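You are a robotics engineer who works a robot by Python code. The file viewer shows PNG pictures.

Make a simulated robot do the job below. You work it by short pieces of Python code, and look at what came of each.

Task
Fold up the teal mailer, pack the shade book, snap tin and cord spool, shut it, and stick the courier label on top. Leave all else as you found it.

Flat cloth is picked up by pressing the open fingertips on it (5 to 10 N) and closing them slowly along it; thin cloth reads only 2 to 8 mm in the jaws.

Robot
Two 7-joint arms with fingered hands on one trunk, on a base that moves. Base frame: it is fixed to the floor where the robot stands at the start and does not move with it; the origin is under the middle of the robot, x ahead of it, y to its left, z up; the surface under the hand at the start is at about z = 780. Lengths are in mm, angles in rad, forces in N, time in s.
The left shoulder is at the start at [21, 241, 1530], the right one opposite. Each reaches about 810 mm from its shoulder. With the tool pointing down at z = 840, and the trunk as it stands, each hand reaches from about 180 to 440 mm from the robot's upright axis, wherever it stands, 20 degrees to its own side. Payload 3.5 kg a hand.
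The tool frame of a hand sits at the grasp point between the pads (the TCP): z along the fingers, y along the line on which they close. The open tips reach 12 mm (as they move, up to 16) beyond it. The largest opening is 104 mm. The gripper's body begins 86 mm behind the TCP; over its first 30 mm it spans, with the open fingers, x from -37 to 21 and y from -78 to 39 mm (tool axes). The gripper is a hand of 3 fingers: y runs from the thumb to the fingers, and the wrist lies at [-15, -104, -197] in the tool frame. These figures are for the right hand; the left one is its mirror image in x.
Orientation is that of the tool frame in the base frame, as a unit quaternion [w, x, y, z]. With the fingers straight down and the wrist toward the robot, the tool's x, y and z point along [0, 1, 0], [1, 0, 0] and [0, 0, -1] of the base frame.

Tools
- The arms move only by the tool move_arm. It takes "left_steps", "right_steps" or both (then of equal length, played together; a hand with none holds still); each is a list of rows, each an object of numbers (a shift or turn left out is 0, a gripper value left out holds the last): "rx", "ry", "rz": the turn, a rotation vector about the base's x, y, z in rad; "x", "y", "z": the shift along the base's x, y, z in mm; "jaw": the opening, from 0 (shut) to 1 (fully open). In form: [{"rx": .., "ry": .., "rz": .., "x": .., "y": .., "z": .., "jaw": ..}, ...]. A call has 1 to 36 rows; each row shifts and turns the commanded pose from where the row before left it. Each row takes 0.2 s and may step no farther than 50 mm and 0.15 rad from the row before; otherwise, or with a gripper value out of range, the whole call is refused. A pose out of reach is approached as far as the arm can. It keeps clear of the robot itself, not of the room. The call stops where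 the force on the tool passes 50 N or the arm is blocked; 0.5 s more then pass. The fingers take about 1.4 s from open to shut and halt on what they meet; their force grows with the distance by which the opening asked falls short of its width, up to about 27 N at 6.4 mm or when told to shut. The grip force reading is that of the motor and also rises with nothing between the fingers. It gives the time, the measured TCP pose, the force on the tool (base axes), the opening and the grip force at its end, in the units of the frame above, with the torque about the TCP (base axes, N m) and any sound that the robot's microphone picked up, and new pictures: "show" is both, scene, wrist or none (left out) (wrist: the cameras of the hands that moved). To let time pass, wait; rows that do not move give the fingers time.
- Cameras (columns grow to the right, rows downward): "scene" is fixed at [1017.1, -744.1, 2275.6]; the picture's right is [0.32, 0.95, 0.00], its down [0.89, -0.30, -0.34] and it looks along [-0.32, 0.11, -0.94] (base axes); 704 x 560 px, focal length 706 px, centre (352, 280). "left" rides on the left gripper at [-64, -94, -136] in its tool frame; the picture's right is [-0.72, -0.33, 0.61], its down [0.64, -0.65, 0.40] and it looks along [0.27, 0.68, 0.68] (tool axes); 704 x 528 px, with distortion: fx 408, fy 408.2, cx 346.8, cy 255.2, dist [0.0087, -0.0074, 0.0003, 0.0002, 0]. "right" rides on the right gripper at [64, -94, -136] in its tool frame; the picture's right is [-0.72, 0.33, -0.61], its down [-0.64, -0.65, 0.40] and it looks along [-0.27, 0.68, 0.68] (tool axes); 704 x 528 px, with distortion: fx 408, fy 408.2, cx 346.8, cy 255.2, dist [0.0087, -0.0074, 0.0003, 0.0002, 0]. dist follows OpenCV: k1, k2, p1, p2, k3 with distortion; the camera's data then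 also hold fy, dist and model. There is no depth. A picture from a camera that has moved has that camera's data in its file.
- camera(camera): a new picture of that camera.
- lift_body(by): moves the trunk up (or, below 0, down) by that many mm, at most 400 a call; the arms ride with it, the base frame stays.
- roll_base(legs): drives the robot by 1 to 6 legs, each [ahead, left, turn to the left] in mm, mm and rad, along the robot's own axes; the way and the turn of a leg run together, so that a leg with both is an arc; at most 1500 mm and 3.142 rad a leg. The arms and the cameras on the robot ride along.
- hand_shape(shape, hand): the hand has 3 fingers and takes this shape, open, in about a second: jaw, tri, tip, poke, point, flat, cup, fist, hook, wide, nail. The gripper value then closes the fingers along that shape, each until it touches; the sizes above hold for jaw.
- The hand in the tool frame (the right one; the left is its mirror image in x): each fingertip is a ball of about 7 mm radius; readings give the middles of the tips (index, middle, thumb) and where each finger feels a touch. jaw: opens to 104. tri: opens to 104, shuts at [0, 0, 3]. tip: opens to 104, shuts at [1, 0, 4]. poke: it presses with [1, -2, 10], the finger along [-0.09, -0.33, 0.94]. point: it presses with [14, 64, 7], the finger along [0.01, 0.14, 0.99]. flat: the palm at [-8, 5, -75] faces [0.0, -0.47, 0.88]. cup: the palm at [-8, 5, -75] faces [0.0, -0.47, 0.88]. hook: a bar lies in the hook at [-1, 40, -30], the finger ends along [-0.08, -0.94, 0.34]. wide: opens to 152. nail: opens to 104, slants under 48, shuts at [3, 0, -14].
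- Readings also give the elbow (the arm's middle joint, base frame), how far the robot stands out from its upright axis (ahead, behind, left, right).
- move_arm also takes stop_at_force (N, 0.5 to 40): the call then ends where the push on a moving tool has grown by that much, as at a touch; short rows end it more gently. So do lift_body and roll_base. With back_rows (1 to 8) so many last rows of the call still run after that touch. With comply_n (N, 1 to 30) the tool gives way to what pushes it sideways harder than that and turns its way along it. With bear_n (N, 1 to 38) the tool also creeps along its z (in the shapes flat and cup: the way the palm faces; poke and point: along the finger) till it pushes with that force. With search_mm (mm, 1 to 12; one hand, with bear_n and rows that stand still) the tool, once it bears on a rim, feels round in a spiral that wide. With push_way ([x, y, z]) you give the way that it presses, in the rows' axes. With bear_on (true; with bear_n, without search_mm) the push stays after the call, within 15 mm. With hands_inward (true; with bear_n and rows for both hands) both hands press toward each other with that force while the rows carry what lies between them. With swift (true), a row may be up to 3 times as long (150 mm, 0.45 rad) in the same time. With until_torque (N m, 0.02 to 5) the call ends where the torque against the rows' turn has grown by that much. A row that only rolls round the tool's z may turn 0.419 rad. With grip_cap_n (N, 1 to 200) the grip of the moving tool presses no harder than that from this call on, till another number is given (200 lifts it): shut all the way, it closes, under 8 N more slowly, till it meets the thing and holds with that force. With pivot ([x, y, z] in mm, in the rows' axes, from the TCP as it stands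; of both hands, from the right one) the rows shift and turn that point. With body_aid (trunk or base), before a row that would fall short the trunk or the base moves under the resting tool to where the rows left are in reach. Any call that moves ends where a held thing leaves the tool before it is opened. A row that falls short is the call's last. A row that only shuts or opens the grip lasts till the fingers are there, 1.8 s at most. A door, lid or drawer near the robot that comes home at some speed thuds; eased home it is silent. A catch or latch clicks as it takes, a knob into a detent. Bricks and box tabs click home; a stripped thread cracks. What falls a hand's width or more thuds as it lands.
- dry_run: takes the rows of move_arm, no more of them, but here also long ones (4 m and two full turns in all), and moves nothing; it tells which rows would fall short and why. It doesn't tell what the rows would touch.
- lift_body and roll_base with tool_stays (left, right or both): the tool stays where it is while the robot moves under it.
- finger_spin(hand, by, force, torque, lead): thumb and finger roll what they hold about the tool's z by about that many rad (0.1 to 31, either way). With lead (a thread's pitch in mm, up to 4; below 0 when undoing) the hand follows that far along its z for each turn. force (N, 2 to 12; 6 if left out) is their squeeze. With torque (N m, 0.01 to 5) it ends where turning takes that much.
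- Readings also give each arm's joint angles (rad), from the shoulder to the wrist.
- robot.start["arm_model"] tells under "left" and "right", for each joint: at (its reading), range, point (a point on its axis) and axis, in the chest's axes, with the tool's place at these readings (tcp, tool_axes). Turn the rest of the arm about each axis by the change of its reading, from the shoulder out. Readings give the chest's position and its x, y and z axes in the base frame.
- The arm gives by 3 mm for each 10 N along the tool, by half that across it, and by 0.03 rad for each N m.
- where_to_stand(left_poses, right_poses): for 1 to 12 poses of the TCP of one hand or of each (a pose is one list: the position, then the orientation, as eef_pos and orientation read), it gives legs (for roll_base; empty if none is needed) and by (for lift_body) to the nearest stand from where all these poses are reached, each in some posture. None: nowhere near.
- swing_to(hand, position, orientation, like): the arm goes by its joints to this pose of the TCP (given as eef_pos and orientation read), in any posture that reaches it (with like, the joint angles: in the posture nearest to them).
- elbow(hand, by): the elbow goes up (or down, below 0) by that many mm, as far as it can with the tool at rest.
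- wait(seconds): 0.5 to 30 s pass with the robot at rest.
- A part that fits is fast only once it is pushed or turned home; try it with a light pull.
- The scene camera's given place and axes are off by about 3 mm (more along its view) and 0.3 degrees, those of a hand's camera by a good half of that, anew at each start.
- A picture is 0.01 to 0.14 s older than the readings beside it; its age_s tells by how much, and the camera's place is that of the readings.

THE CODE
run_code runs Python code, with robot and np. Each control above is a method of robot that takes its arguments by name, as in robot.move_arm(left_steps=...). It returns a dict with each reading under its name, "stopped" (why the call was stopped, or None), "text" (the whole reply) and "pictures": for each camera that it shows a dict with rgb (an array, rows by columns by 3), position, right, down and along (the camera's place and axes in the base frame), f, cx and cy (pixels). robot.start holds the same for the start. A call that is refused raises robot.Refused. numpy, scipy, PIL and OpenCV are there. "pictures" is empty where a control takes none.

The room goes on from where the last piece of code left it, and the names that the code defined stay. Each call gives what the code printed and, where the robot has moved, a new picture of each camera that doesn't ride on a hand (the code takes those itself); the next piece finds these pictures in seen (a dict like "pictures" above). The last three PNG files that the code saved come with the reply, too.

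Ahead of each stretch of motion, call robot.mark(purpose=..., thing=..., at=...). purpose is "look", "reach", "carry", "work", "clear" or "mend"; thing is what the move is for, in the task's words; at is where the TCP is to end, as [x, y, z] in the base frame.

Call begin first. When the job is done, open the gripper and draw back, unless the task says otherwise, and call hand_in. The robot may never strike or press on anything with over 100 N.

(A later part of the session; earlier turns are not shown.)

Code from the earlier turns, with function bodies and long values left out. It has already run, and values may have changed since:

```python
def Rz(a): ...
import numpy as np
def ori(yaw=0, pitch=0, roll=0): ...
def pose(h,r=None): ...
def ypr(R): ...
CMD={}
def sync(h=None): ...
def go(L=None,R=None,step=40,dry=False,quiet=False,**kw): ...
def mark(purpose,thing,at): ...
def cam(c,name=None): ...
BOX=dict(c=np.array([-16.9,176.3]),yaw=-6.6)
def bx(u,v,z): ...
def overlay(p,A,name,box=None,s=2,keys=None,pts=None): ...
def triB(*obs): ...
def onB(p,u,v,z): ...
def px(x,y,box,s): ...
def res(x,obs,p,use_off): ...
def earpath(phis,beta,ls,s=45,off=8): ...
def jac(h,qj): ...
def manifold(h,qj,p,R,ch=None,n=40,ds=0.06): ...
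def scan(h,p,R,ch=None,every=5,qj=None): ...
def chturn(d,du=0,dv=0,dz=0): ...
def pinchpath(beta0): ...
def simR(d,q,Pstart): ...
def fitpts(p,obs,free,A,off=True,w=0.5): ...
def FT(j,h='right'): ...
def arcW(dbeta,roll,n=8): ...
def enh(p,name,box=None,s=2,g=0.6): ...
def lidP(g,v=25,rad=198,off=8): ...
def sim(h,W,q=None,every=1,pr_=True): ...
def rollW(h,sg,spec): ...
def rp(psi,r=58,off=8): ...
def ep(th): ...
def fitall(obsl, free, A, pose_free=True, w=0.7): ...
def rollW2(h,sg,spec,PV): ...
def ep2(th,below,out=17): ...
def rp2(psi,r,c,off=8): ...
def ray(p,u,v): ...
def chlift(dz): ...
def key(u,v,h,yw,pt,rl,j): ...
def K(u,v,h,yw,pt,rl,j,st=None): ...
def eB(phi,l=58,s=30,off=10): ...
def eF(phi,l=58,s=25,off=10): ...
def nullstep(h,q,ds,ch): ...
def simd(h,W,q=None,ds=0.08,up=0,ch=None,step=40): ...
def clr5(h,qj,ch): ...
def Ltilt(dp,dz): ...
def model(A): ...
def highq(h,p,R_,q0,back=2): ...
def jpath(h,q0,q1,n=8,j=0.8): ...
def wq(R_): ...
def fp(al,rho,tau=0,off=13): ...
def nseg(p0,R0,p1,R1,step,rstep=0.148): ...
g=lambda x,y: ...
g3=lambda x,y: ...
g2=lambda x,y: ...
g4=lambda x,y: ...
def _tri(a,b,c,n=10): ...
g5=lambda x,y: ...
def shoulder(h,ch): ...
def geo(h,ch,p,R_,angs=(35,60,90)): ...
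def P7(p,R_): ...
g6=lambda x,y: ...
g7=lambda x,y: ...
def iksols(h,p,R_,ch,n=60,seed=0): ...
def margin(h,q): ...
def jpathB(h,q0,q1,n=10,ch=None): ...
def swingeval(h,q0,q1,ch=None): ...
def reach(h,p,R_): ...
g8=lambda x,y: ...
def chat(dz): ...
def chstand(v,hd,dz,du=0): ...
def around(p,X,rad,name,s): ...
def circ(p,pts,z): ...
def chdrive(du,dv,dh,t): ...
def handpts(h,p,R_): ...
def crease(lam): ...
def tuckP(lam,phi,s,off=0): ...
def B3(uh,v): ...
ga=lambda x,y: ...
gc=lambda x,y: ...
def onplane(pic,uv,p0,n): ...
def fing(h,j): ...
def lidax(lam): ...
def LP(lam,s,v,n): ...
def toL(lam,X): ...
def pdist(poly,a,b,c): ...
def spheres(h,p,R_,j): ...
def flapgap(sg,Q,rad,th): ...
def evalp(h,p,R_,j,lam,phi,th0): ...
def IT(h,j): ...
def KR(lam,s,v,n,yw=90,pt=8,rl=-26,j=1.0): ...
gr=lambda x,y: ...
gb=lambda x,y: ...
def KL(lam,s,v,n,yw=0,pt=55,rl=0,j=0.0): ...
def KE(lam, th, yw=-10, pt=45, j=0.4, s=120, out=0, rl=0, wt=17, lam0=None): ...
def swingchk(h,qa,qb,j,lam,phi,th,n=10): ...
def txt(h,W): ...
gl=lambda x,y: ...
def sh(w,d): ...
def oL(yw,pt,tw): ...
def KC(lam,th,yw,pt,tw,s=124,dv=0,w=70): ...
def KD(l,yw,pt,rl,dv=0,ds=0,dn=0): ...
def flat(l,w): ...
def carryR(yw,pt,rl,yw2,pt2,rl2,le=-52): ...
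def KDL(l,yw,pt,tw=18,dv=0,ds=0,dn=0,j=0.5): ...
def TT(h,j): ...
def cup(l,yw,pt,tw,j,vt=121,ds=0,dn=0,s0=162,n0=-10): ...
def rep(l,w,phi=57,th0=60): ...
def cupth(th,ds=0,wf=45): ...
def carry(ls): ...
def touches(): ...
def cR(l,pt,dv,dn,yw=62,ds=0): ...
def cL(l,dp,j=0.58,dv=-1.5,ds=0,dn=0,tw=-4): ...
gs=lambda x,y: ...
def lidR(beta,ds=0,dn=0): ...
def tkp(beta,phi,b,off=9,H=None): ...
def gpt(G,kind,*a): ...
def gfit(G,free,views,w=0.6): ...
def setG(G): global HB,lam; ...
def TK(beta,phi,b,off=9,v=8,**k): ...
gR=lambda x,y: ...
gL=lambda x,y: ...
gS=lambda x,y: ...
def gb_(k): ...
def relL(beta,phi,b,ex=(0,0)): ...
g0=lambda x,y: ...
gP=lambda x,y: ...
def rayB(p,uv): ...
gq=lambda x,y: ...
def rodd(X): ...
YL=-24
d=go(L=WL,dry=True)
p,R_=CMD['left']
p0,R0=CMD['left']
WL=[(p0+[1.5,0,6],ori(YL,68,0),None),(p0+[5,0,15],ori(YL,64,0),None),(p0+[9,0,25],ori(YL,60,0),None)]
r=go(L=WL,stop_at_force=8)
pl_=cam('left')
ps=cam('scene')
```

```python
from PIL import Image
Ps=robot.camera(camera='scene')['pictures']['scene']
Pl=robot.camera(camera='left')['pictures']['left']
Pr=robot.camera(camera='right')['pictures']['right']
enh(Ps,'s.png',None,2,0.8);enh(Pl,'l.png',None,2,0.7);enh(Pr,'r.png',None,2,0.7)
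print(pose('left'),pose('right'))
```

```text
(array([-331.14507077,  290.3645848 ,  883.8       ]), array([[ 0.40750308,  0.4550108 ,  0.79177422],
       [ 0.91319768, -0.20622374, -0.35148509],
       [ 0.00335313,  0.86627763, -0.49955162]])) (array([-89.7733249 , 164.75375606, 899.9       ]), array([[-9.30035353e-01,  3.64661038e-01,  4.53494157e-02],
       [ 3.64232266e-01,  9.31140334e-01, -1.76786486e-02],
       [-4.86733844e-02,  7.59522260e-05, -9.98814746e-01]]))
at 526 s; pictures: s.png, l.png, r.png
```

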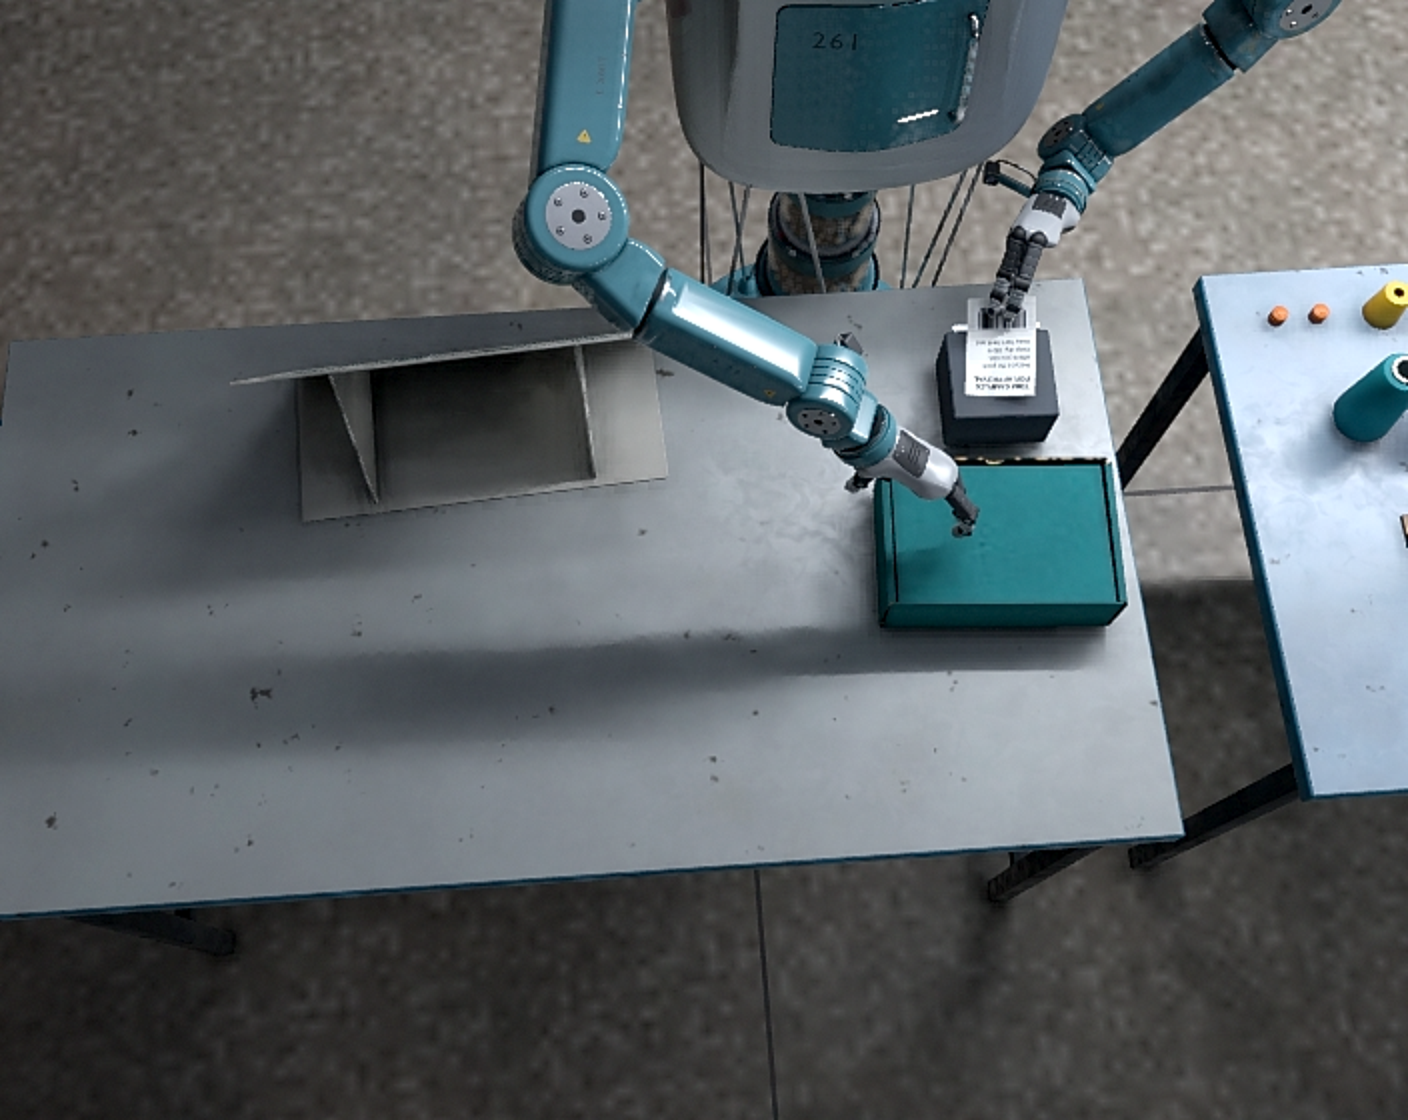

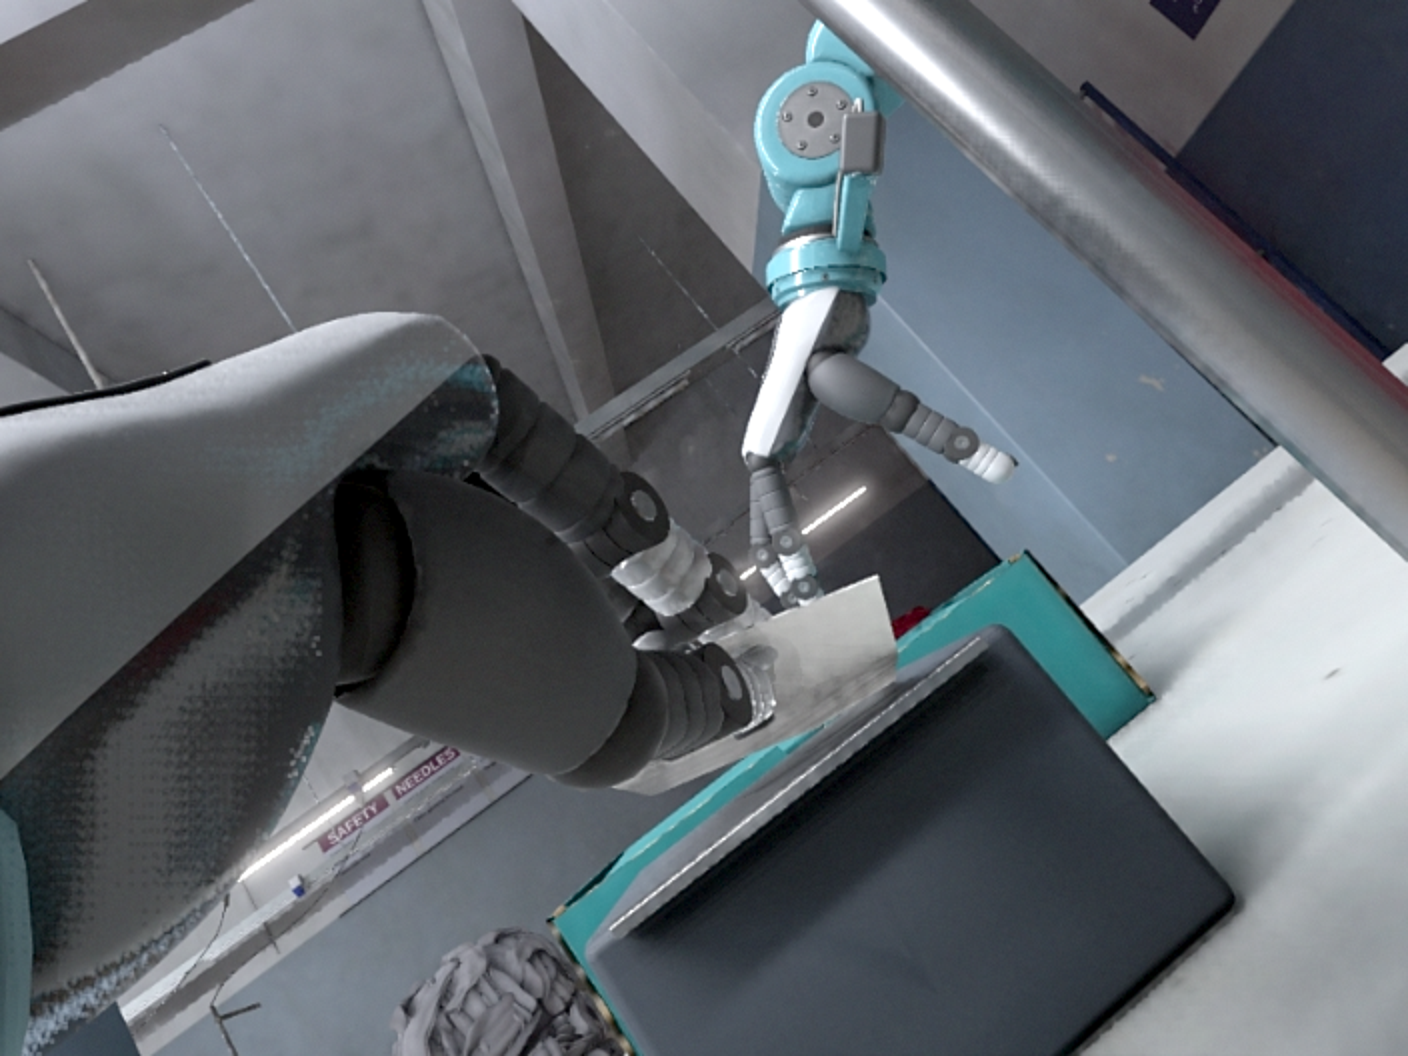

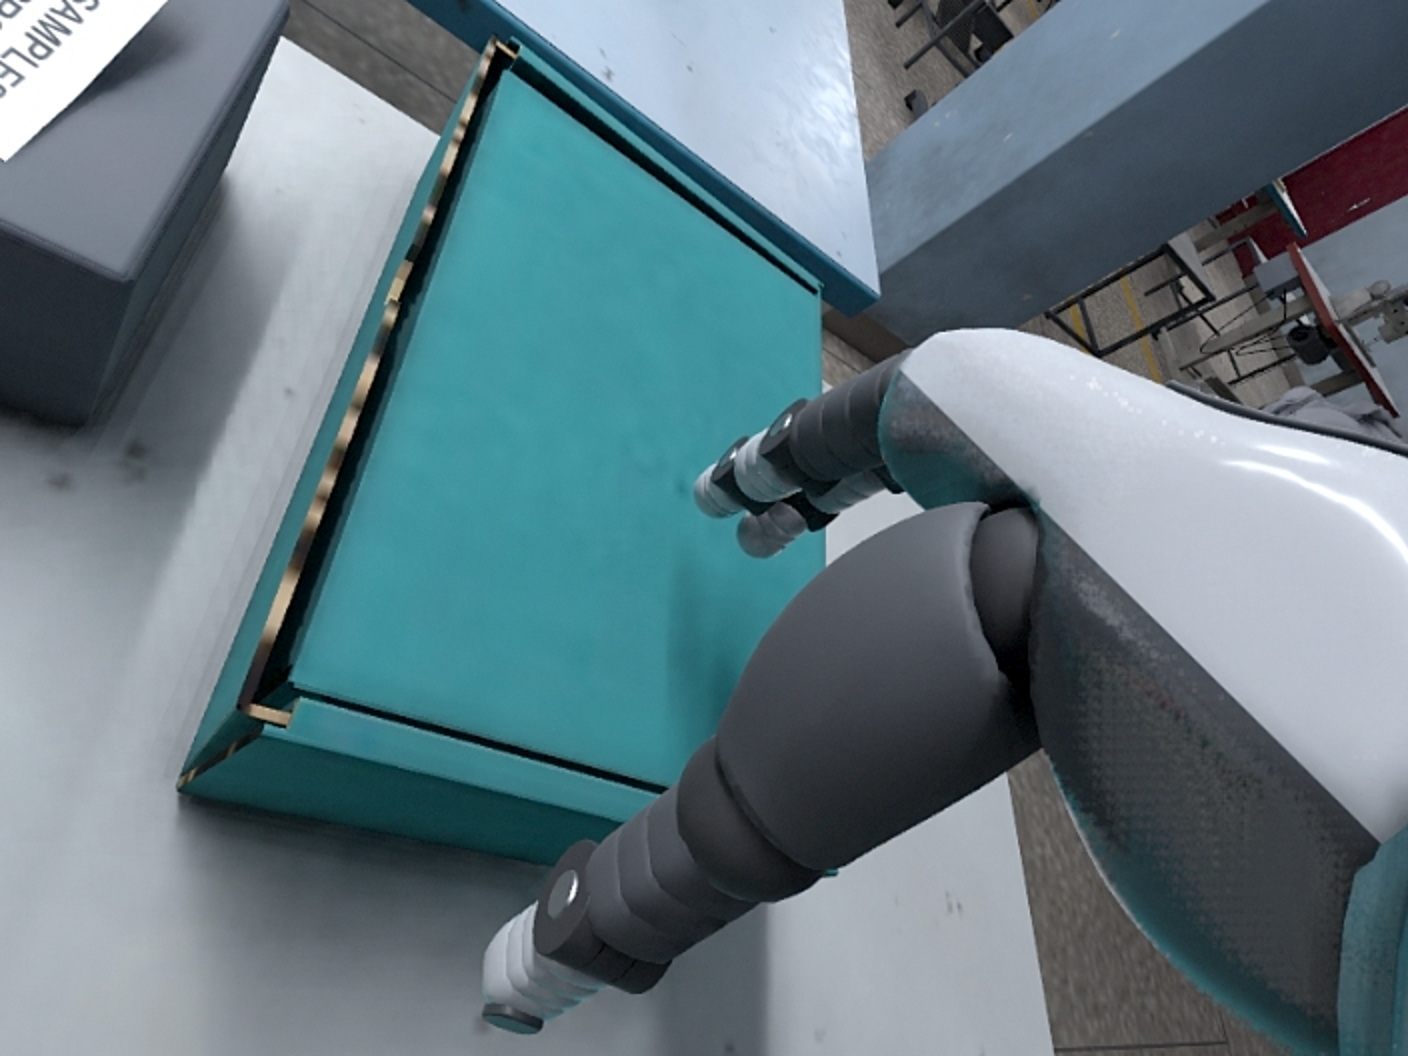

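```python
W=[((-329,290,905),ori(YL,60,0),None,12),((-318,289,935),ori(YL,57,0),None,16)]
print(txt('left',W))
sim('left',W)
mark('carry','courier label',(-118,271,875))
r=go(L=W,stop_at_force=3,show='both')
Ps=r['pictures']['scene'];Pl=r['pictures']['left'];Pr=cam('right')
enh(Ps,'s.png',(420,90,600,330),5,0.8);enh(Pl,'l.png',None,2,0.7);enh(Pr,'r.png',None,2,0.7)
```

```text
every row is in reach
0 [-259.   15.  113.] camB [-506.  299.  881.] el [-592.  578. 1104.] toOther 272 sw 409 clr 359 e 0 [-0.14  0.91 -1.24  1.79 -2.1  -1.12  2.47]
1 [-258.   15.  124.] camB [-506.  299.  892.] el [-592.  583. 1109.] toOther 266 sw 398 clr 358 e 0 [-0.14  0.93 -1.23  1.84 -2.09 -1.11  2.44]
2 [-253.   14.  139.] camB [-500.  298.  911.] el [-592.  592. 1119.] toOther 256 sw 377 clr 357 e 0 [-0.15  0.97 -1.21  1.93 -2.03 -1.05  2.38]
3 [-247.   14.  154.] camB [-495.  298.  930.] el [-591.  599. 1129.] toOther 246 sw 357 clr 357 e 0 [-0.16  1.01 -1.19  2.02 -1.97 -1.    2.32]
t 528.5 stopped: None {}
L [-320.1  287.   935.9] ypr [-23.8  57.2   0.2] F [0.2 0.5 0.9] w 0.1 gf 13.8 jaw el [-594.  596. 1127.] clr 354
   tips [[-317.3, 280.4, 934.8], [-311.5, 295.7, 937.4], [-321.4, 287.1, 927.2]] q [-0.16, 1.0, -1.19, 2.02, -1.97, -1.0, 2.31]
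   extra {'left_touch': [[-3.2, -4.2, 4.5], [10.7, -2.3, 2.7], [0.3, -2.9, 2.5]], "left joints allow a turn about the tool's z of": [2.443, -1.047], 'stops so far': 1}
at 528 s; pictures: scene, s.png, l.png, r.png
```

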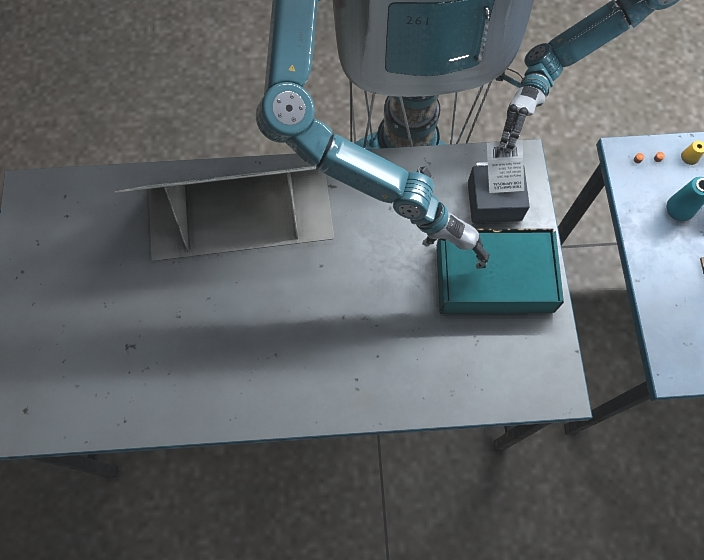

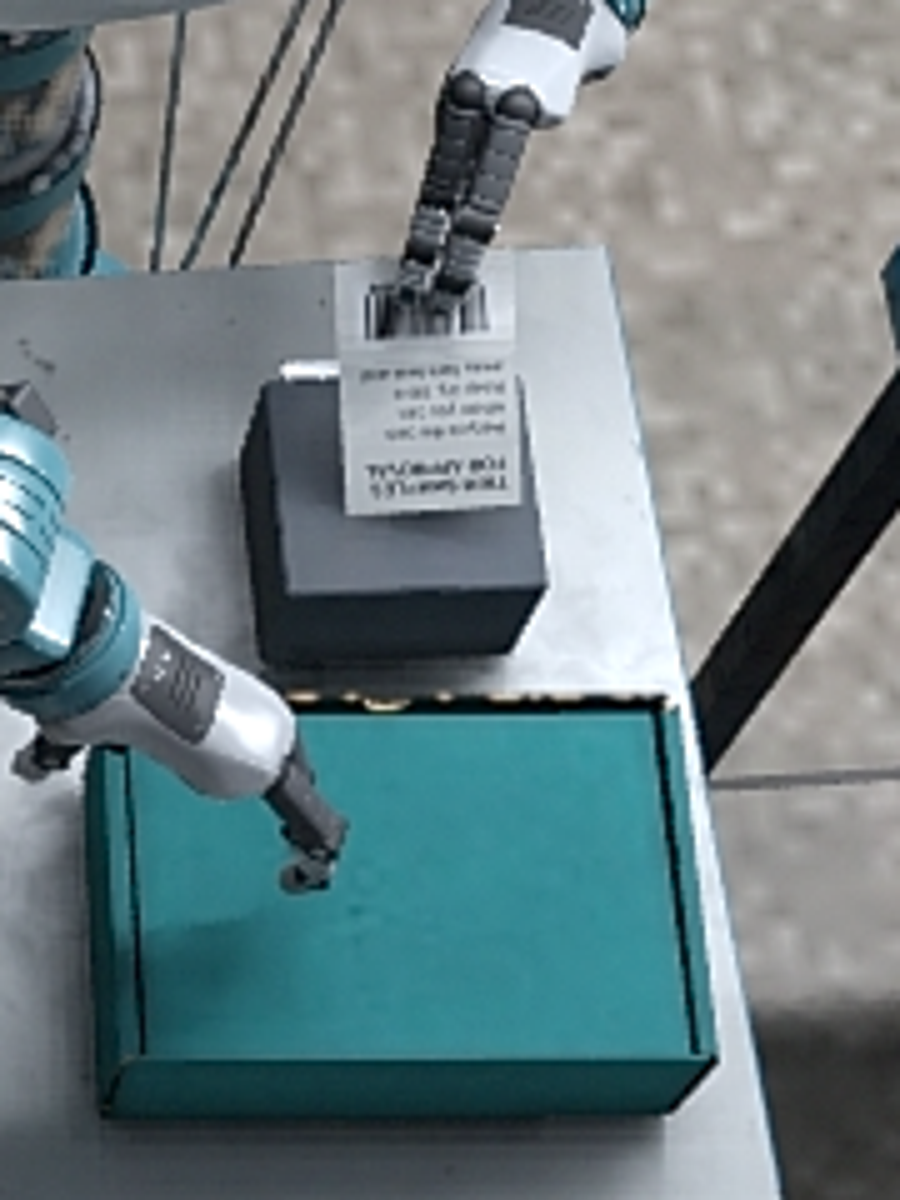

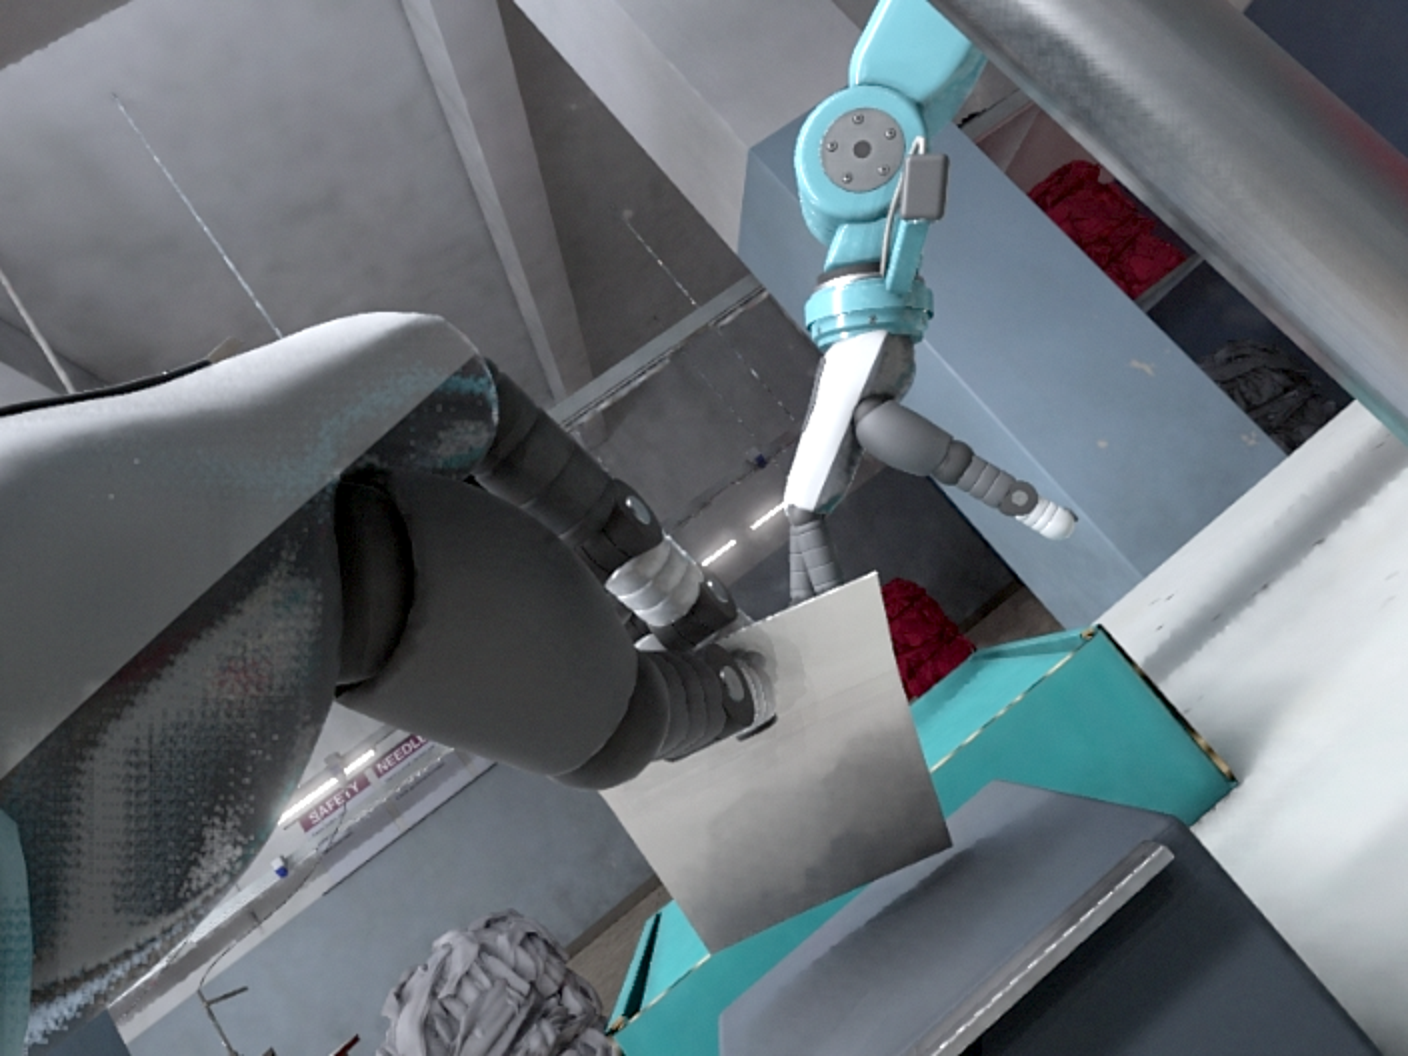

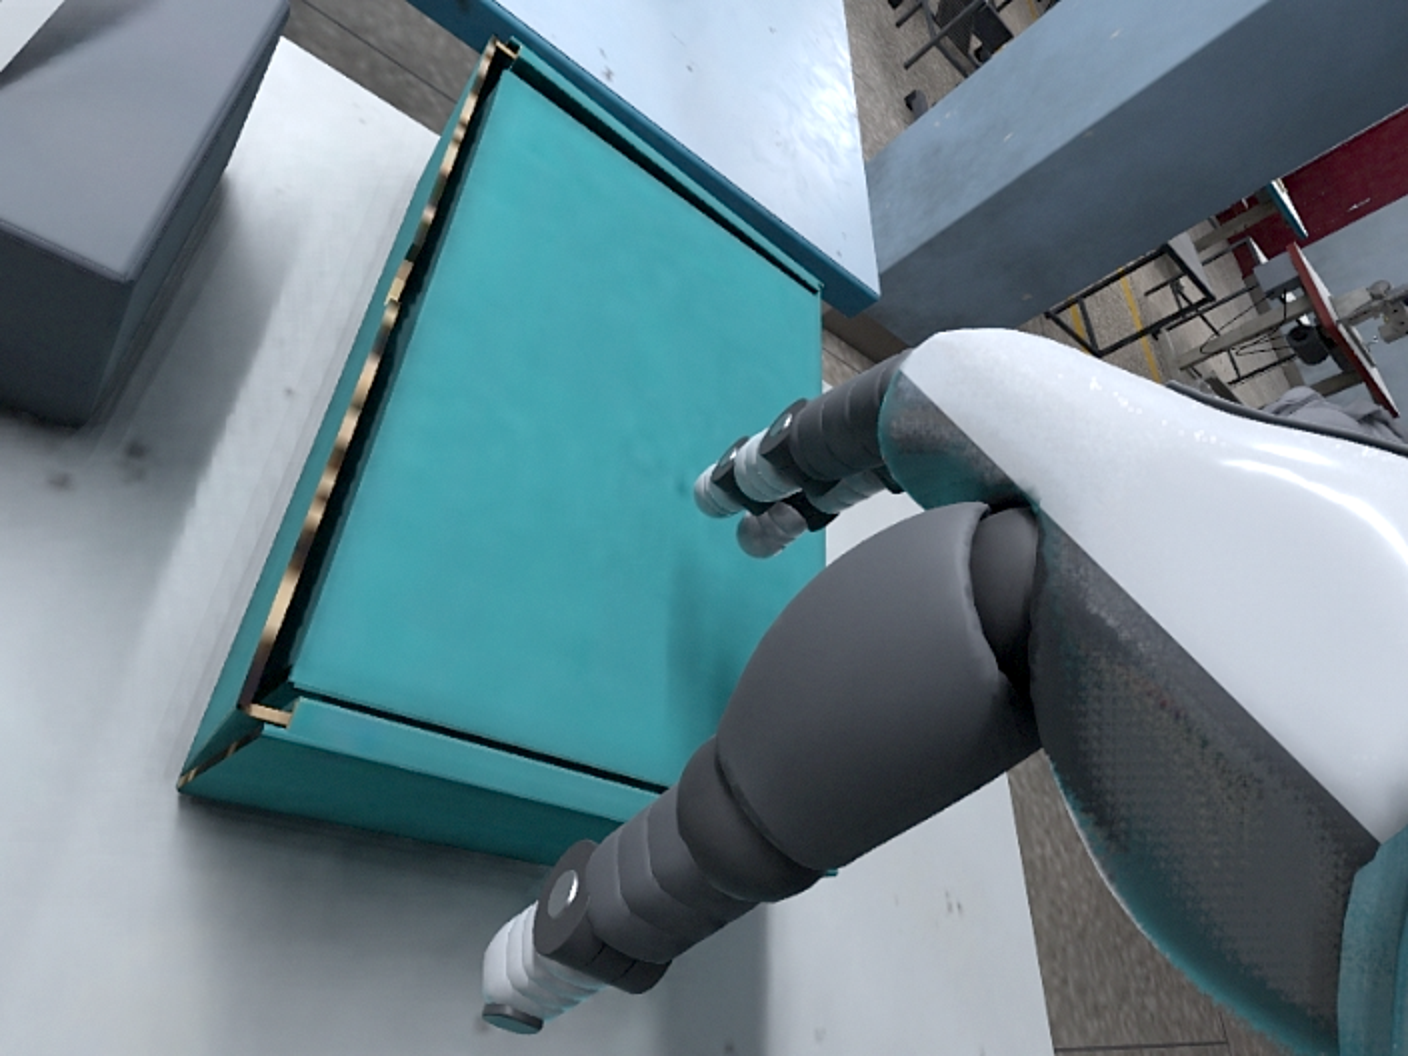

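```python
bs=(420,90,600,330);bl=(0,0,704,528)
cor={}
for n,a,b in [('nr',(335,265),(876,572)),('fr',(346,515),(950,846)),('fl',(520,503),(716,953))]:
    X,e=triB((Ps,*px(*a,bs,5)),(Pl,*px(*b,bl,2)));cor[n]=X;print(n,X,e)
print(np.linalg.norm(cor['nr']-cor['fr']),np.linalg.norm(cor['fl']-cor['fr']))
p,R=pose('left')
for n in cor: print(n,(R.T@(cor[n]-p)).round(1))
print(onB(Ps,*px(516,252,bs,5),940))
```

```text
nr [-332.   252.6  932.3] [0.3, 0.3]
fr [-246.4  263.3  860.8] [0.7, 0.7]
fl [-241.1  335.2  878.5] [0.7, 0.7]
112.04508021327844 74.23604245917207
nr [-36.3  -1.4   4.4]
fr [  7.8 -21.5 105.4]
fl [ 75.8 -19.8  75.6]
[-331.46014204  330.31136661  940.        ]
at 528 s; pictures: none, as the robot has not moved
```

```python
wv=np.array([0.916,0,-0.40]);wv/=np.linalg.norm(wv);lv=np.array([-wv[2],0,wv[0]])
def Rlab(a,yaw=0):
    a=np.radians(a);l=np.array([np.cos(a),0,-np.sin(a)]);v=np.array([0,1.,0]);y=np.array([np.sin(a),0,np.cos(a)])
    return Rz(np.radians(yaw+BOX['yaw']))@np.c_[v,y,l]@np.c_[wv,[0,1,0],lv].T
print(np.linalg.det(Rlab(43)),ypr(Rlab(43)),ypr(Rlab(30)))
f0=fing('left',0.0);print({k:np.round(v,1).tolist() for k,v in f0.items()})
for a in (40,43,46):
    R_=Rlab(a);P0=bx(-44,0,875)
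    print(a,'cam',(P0+R_@[-64,-94,-136]).round(),'wr',(P0+R_@[15,-104,-197]).round(),'body',(P0+R_@[0,-78,-100]).round())
    print('   thumb',[((P0+R_@t[:3]).round().tolist(),round(t[3],1)) for t in fing('left',0.0)['t']])
WL=[((-300,285,958),Rlab(33),None,25),(bx(-140,5,962),Rlab(34),None),(bx(-25,0,950),Rlab(38),None)]
print(txt('left',WL+[(bx(-44,0,875),Rlab(43),None)]))
q=sim('left',WL+[(bx(-44,0,875),Rlab(43),None)])
RR=CMD['right'][1]
for X in [bx(32,0,866),bx(0,0,866),bx(-42,0,866)]:
    W=[(X+[0,0,30],RR,0.4),(X,RR,0.4)]
    print(txt('right',W));simd('right',W,ds=0)
```

```text
-25.1, -39.4, 10.5], [-0.7, -24.2, -36.8, 10.3], [-0.6, -23.2, -34.3, 10.2], [-0.5, -22.2, -31.8, 10.0], [-0.4, -21.3, -29.2, 9.8], [-0.3, -20.3, -26.7, 9.7], [-0.2, -19.4, -24.1, 9.5], [-0.2, -18.4, -21.6, 9.3], [-0.1, -17.5, -19.0, 9.2], [-0.0, -16.5, -16.5, 9.0], [0.0, -15.8, -14.9, 8.9], [0.0, -15.0, -13.4, 8.8], [0.0, -14.3, -11.8, 8.6], [0.0, -13.6, -10.2, 8.5], [0.0, -12.8, -8.6, 8.4], [0.0, -12.1, -7.0, 8.2], [0.0, -11.4, -5.5, 8.1], [0.0, -10.6, -3.9, 8.0], [0.0, -9.9, -2.3, 7.9], [0.0, -9.2, -0.8, 7.8], [0.0, -8.4, 0.8, 7.6], [-0.0, -7.7, 2.4, 7.5]], 'palm': [[-8.0, 22.0, -92.0, 14.0], [-8.0, 0.0, -105.0, 14.0], [-8.0, -25.0, -120.0, 14.0], [-8.0, -50.0, -140.0, 14.0], [8.0, 22.0, -92.0, 14.0], [8.0, 0.0, -105.0, 14.0], [8.0, -25.0, -120.0, 14.0], [8.0, -50.0, -140.0, 14.0], [22.0, 22.0, -92.0, 14.0], [22.0, 0.0, -105.0, 14.0], [22.0, -25.0, -120.0, 14.0], [22.0, -50.0, -140.0, 14.0]], 'cam': [[-64.0, -94.0, -136.0, 25.0]]}
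40 cam [-290.  270.  900.] wr [-314.  367.  908.] body [-235.  314.  874.]
   thumb [([-212.0, 309.0, 905.0], np.float64(16.0)), ([-208.0, 307.0, 903.0], np.float64(15.6)), ([-204.0, 306.0, 901.0], np.float64(15.2)), ([-200.0, 304.0, 899.0], np.float64(14.8)), ([-196.0, 303.0, 897.0], np.float64(14.3)), ([-193.0, 301.0, 895.0], np.float64(13.9)), ([-189.0, 300.0, 893.0], np.float64(13.5)), ([-185.0, 298.0, 891.0], np.float64(13.1)), ([-181.0, 296.0, 889.0], np.float64(12.7)), ([-177.0, 295.0, 887.0], np.float64(12.2)), ([-173.0, 293.0, 885.0], np.float64(11.8)), ([-170.0, 292.0, 883.0], np.float64(11.4)), ([-166.0, 290.0, 881.0], np.float64(11.0)), ([-163.0, 289.0, 881.0], np.float64(10.8)), ([-161.0, 288.0, 880.0], np.float64(10.7)), ([-159.0, 287.0, 879.0], np.float64(10.5)), ([-156.0, 286.0, 878.0], np.float64(10.3)), ([-154.0, 285.0, 878.0], np.float64(10.2)), ([-151.0, 284.0, 877.0], np.float64(10.0)), ([-149.0, 283.0, 876.0], np.float64(9.8)), ([-147.0, 283.0, 875.0], np.float64(9.7)), ([-144.0, 282.0, 874.0], np.float64(9.5)), ([-142.0, 281.0, 874.0], np.float64(9.3)), ([-139.0, 280.0, 873.0], np.float64(9.2)), ([-137.0, 279.0, 872.0], np.float64(9.0)), ([-135.0, 278.0, 872.0], np.float64(8.9)), ([-134.0, 277.0, 871.0], np.float64(8.8)), ([-132.0, 277.0, 871.0], np.float64(8.6)), ([-131.0, 276.0, 871.0], np.float64(8.5)), ([-129.0, 275.0, 870.0], np.float64(8.4)), ([-128.0, 275.0, 870.0], np.float64(8.2)), ([-126.0, 274.0, 870.0], np.float64(8.1)), ([-124.0, 273.0, 869.0], np.float64(8.0)), ([-123.0, 273.0, 869.0], np.float64(7.9)), ([-121.0, 272.0, 868.0], np.float64(7.8)), ([-120.0, 271.0, 868.0], np.float64(7.6)), ([-118.0, 271.0, 868.0], np.float64(7.5))]
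43 cam [-289.  270.  909.] wr [-312.  367.  918.] body [-234.  314.  880.]
   thumb [([-210.0, 309.0, 910.0], np.float64(16.0)), ([-206.0, 307.0, 907.0], np.float64(15.6)), ([-203.0, 306.0, 905.0], np.float64(15.2)), ([-199.0, 304.0, 903.0], np.float64(14.8)), ([-195.0, 303.0, 901.0], np.float64(14.3)), ([-191.0, 301.0, 899.0], np.float64(13.9)), ([-188.0, 299.0, 897.0], np.float64(13.5)), ([-184.0, 298.0, 895.0], np.float64(13.1)), ([-180.0, 296.0, 893.0], np.float64(12.7)), ([-177.0, 295.0, 891.0], np.float64(12.2)), ([-173.0, 293.0, 888.0], np.float64(11.8)), ([-169.0, 292.0, 886.0], np.float64(11.4)), ([-165.0, 290.0, 884.0], np.float64(11.0)), ([-163.0, 289.0, 883.0], np.float64(10.8)), ([-161.0, 288.0, 882.0], np.float64(10.7)), ([-158.0, 287.0, 881.0], np.float64(10.5)), ([-156.0, 286.0, 881.0], np.float64(10.3)), ([-154.0, 285.0, 880.0], np.float64(10.2)), ([-151.0, 284.0, 879.0], np.float64(10.0)), ([-149.0, 283.0, 878.0], np.float64(9.8)), ([-147.0, 283.0, 877.0], np.float64(9.7)), ([-144.0, 282.0, 876.0], np.float64(9.5)), ([-142.0, 281.0, 875.0], np.float64(9.3)), ([-139.0, 280.0, 874.0], np.float64(9.2)), ([-137.0, 279.0, 873.0], np.float64(9.0)), ([-136.0, 278.0, 873.0], np.float64(8.9)), ([-134.0, 277.0, 872.0], np.float64(8.8)), ([-132.0, 277.0, 872.0], np.float64(8.6)), ([-131.0, 276.0, 871.0], np.float64(8.5)), ([-129.0, 275.0, 871.0], np.float64(8.4)), ([-128.0, 275.0, 871.0], np.float64(8.2)), ([-126.0, 274.0, 870.0], np.float64(8.1)), ([-125.0, 273.0, 870.0], np.float64(8.0)), ([-123.0, 273.0, 869.0], np.float64(7.9)), ([-122.0, 272.0, 869.0], np.float64(7.8)), ([-120.0, 271.0, 868.0], np.float64(7.6)), ([-119.0, 271.0, 868.0], np.float64(7.5))]
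46 cam [-287.  270.  918.] wr [-309.  367.  928.] body [-234.  314.  887.]
   thumb [([-208.0, 309.0, 915.0], np.float64(16.0)), ([-204.0, 307.0, 912.0], np.float64(15.6)), ([-201.0, 306.0, 910.0], np.float64(15.2)), ([-197.0, 304.0, 908.0], np.float64(14.8)), ([-194.0, 303.0, 905.0], np.float64(14.3)), ([-190.0, 301.0, 903.0], np.float64(13.9)), ([-186.0, 299.0, 901.0], np.float64(13.5)), ([-183.0, 298.0, 898.0], np.float64(13.1)), ([-179.0, 296.0, 896.0], np.float64(12.7)), ([-176.0, 295.0, 894.0], np.float64(12.2)), ([-172.0, 293.0, 891.0], np.float64(11.8)), ([-168.0, 292.0, 889.0], np.float64(11.4)), ([-165.0, 290.0, 887.0], np.float64(11.0)), ([-163.0, 289.0, 886.0], np.float64(10.8)), ([-160.0, 288.0, 885.0], np.float64(10.7)), ([-158.0, 287.0, 884.0], np.float64(10.5)), ([-156.0, 286.0, 883.0], np.float64(10.3)), ([-153.0, 285.0, 882.0], np.float64(10.2)), ([-151.0, 284.0, 881.0], np.float64(10.0)), ([-149.0, 283.0, 880.0], np.float64(9.8)), ([-146.0, 283.0, 879.0], np.float64(9.7)), ([-144.0, 282.0, 878.0], np.float64(9.5)), ([-142.0, 281.0, 876.0], np.float64(9.3)), ([-139.0, 280.0, 875.0], np.float64(9.2)), ([-137.0, 279.0, 874.0], np.float64(9.0)), ([-136.0, 278.0, 874.0], np.float64(8.9)), ([-134.0, 277.0, 873.0], np.float64(8.8)), ([-133.0, 277.0, 873.0], np.float64(8.6)), ([-131.0, 276.0, 872.0], np.float64(8.5)), ([-130.0, 275.0, 872.0], np.float64(8.4)), ([-128.0, 275.0, 871.0], np.float64(8.2)), ([-126.0, 274.0, 871.0], np.float64(8.1)), ([-125.0, 273.0, 870.0], np.float64(8.0)), ([-123.0, 273.0, 870.0], np.float64(7.9)), ([-122.0, 272.0, 869.0], np.float64(7.8)), ([-120.0, 271.0, 869.0], np.float64(7.6)), ([-119.0, 271.0, 868.0], np.float64(7.5))]
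every row is in reach
0 [-238.   12.  165.] camB [-486.  291.  945.] el [-589.  598. 1126.] toOther 236 sw 352 clr 354 e 0 [-0.15  1.   -1.18  2.04 -1.93 -1.02  2.4 ]
1 [-229.   10.  177.] camB [-477.  284.  961.] el [-587.  596. 1123.] toOther 226 sw 347 clr 351 e 0 [-0.14  0.99 -1.17  2.07 -1.89 -1.03  2.46]
2 [-200.    9.  178.] camB [-448.  281.  963.] el [-576.  592. 1117.] toOther 211 sw 350 clr 348 e 0 [-0.08  0.97 -1.13  2.05 -1.83 -0.96  2.46]
3 [-170.    7.  179.] camB [-418.  279.  966.] el [-564.  587. 1109.] toOther 199 sw 355 clr 346 e 0 [-0.02  0.94 -1.1   2.03 -1.76 -0.89  2.45]
4 [-140.    5.  181.] camB [-388.  277.  968.] el [-550.  581. 1102.] toOther 181 sw 362 clr 345 e 0 [ 0.05  0.9  -1.07  2.   -1.7  -0.82  2.44]
5 [-102.    3.  177.] camB [-349.  275.  968.] el [-531.  571. 1092.] toOther 158 sw 378 clr 349 e 0 [ 0.13  0.85 -1.05  1.93 -1.63 -0.73  2.43]
6 [-63.   2. 173.] camB [-311.  272.  968.] el [-509.  559. 1084.] toOther 143 sw 396 clr 348 e 0 [ 0.21  0.79 -1.02  1.85 -1.56 -0.65  2.43]
7 [-25.   0. 169.] camB [-272.  270.  968.] el [-486.  546. 1078.] toOther 137 sw 418 clr 343 e 0 [ 0.3   0.72 -1.01  1.74 -1.51 -0.57  2.43]
8 [-35.  -0. 131.] camB [-281.  270.  939.] el [-488.  538. 1071.] toOther 155 sw 436 clr 344 e 0 [ 0.29  0.7  -1.05  1.65 -1.59 -0.58  2.53]
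9 [-44.   0.  94.] camB [-289.  270.  909.] el [-488.  529. 1065.] toOther 179 sw 456 clr 345 e 0 [ 0.29  0.66 -1.09  1.54 -1.67 -0.6   2.63]
every row is in reach
clr,elz,wr_u,err [(89, 1205, -107, 0), (100, 1198, -89, 0), (121, 1191, -72, 0), (144, 1181, -74, 2)] [ 1.14 -0.37 -1.54  0.2   1.73 -0.61 -0.84]
every row is in reach
clr,elz,wr_u,err [(87, 1205, -117, 0), (97, 1200, -111, 0), (109, 1195, -104, 0), (99, 1176, -104, 0)] [ 1.18 -0.14 -1.75  0.74  1.46 -0.53 -0.27]
every row is in reach
clr,elz,wr_u,err [(84, 1204, -131, 0), (92, 1199, -139, 0), (102, 1195, -146, 0), (89, 1178, -146, 0)] [ 1.2  -0.05 -1.82  1.04  1.15 -0.53  0.15]
at 528 s; pictures: scene
```

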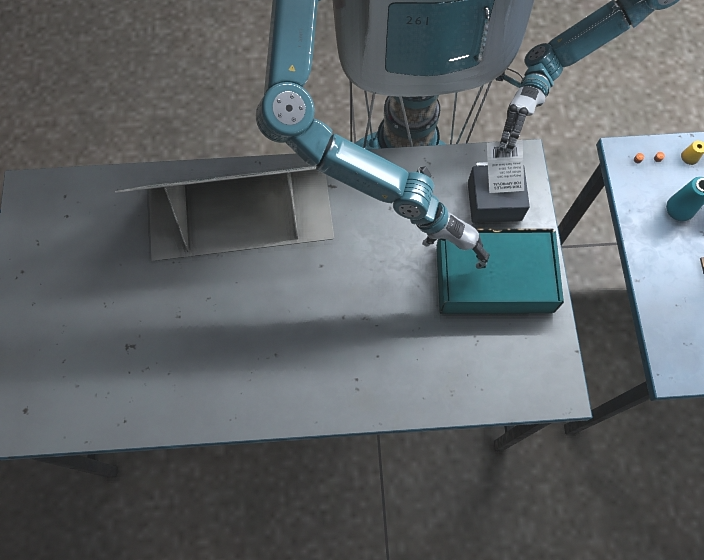

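```python
WL=[((-300,293,952),ori(YL,58,0),None,25),((-255,292,960),ori(YL,59,0),None,30),(bx(-120,8,960),Rlab(32),None,35),(bx(-50,1,955),Rlab(34),None,35),(bx(-30,0,946),Rlab(35),None,20)]
RR=CMD['right'][1]
WR=[(bx(5,-92,905),RR,0.4)]
sim('left',WL)
r=go(L=WL,R=WR,dry=True)
```

```text
0 [-238.   16.  162.] camB [-486.  300.  937.] el [-587.  602. 1132.] toOther 240 sw 352 clr 358 e 0 [-0.14  1.03 -1.18  2.05 -1.95 -0.99  2.32]
1 [-229.   18.  171.] camB [-477.  302.  944.] el [-584.  605. 1135.] toOther 234 sw 347 clr 359 e 0 [-0.13  1.04 -1.16  2.07 -1.93 -0.97  2.32]
2 [-207.   18.  175.] camB [-454.  301.  947.] el [-575.  603. 1131.] toOther 223 sw 349 clr 358 e 0 [-0.08  1.03 -1.14  2.06 -1.9  -0.93  2.33]
3 [-184.   18.  179.] camB [-432.  301.  949.] el [-567.  600. 1126.] toOther 213 sw 352 clr 357 e 0 [-0.03  1.01 -1.11  2.04 -1.86 -0.88  2.34]
4 [-152.   13.  179.] camB [-400.  290.  954.] el [-554.  589. 1110.] toOther 195 sw 364 clr 353 e 0 [ 0.03  0.94 -1.09  1.99 -1.81 -0.85  2.42]
5 [-120.    8.  179.] camB [-368.  280.  960.] el [-540.  575. 1096.] toOther 172 sw 378 clr 350 e 0 [ 0.09  0.87 -1.07  1.93 -1.75 -0.81  2.5 ]
6 [-97.   6. 177.] camB [-345.  277.  960.] el [-528.  568. 1090.] toOther 158 sw 388 clr 352 e 0 [ 0.14  0.83 -1.05  1.89 -1.71 -0.76  2.5 ]
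7 [-73.   3. 175.] camB [-321.  274.  961.] el [-515.  560. 1084.] toOther 147 sw 398 clr 351 e 0 [ 0.19  0.8  -1.04  1.84 -1.68 -0.71  2.5 ]
8 [-50.   1. 174.] camB [-298.  271.  961.] el [-501.  552. 1079.] toOther 139 sw 410 clr 346 e 0 [ 0.24  0.76 -1.03  1.78 -1.65 -0.66  2.5 ]
9 [-40.   0. 169.] camB [-288.  271.  958.] el [-495.  548. 1077.] toOther 138 sw 418 clr 344 e 0 [ 0.27  0.74 -1.03  1.74 -1.65 -0.64  2.52]
10 [-30.  -0. 165.] camB [-278.  270.  955.] el [-488.  543. 1075.] toOther 138 sw 426 clr 343 e 0 [ 0.29  0.71 -1.03  1.7  -1.65 -0.62  2.53]
left pred clr [358, 359, 358, 357, 353, 350, 352, 351, 346, 344, 343] maxerr 0 elbow [-488.  543. 1075.] q [ 0.29  0.71 -1.03  1.7  -1.65 -0.62  2.53] sh-wr 426
right pred clr [79, 80, 82, 83, 84, 85, 86, 87, 88, 89, 90] maxerr 0 elbow [-232. -144. 1210.] q [ 1.32  0.23 -1.8   1.24  1.35 -0.54 -0.06] sh-wr 506
11 rows; every row is in reach
left fingertips at the last pose, as now bent (base frame): [[571.0, -264.0, 947.0], [581.0, -251.0, 945.0], [568.0, -258.0, 939.0]]
right fingertips at the last pose, as now bent (base frame): [[609.0, -305.0, 900.0], [623.0, -315.0, 900.0], [540.0, -401.0, 902.0]]
at 528 s; pictures: scene
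```

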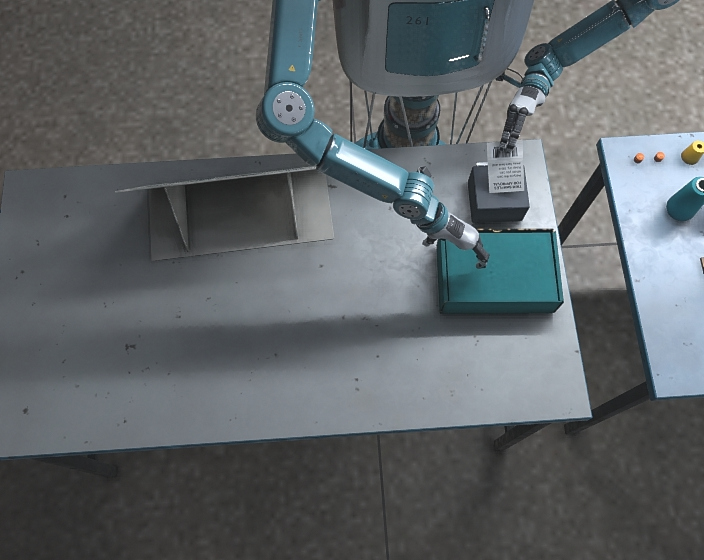

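```python
WL[-1]=(bx(-30,0,950),Rlab(35),None,20)
mark('carry','courier label',bx(-44,0,875))
r=go(L=WL,R=WR,show='both')
Ps=r['pictures']['scene'];Pl=r['pictures']['left'];Pr=r['pictures']['right']
enh(Ps,'s.png',(420,140,600,330),5,0.8);enh(Pl,'l.png',None,2,0.7);enh(Pr,'r.png',None,2,0.7)
```

```text
t 531.1 stopped: None {}
L [-101.4  271.2  952.5] ypr [-20.5  57.4 -13.5] F [-0.6  0.3  0.5] w 0.1 gf 13.3 jaw el [-488.  540. 1076.] clr 340
   tips [[-98.3, 264.7, 952.6], [-93.6, 280.8, 950.2], [-103.4, 269.3, 944.2]] q [0.28, 0.71, -1.01, 1.72, -1.62, -0.61, 2.5]
R [-66.5 180.1 901.7] ypr [68.6  0.  -2.8] F [-0.4 -0.3 -0.5] w 42.4 gf 0.1 jaw el [-232. -143. 1208.] clr 88
   tips [[-61.8, 208.2, 897.6], [-45.8, 202.6, 898.2], [-76.8, 153.8, 898.7]] q [1.31, 0.22, -1.79, 1.23, 1.35, -0.55, -0.07]
   extra {'left_touch': [[-4.4, -2.9, 3.1], [11.9, -1.7, 2.8], [0.3, -2.9, 2.9]], "left joints allow a turn about the tool's z of": [2.443, -2.443], "right joints allow a turn about the tool's z of": [0.0, 0.0], 'stops so far': 1}
at 531 s; pictures: scene, s.png, l.png, r.png
```

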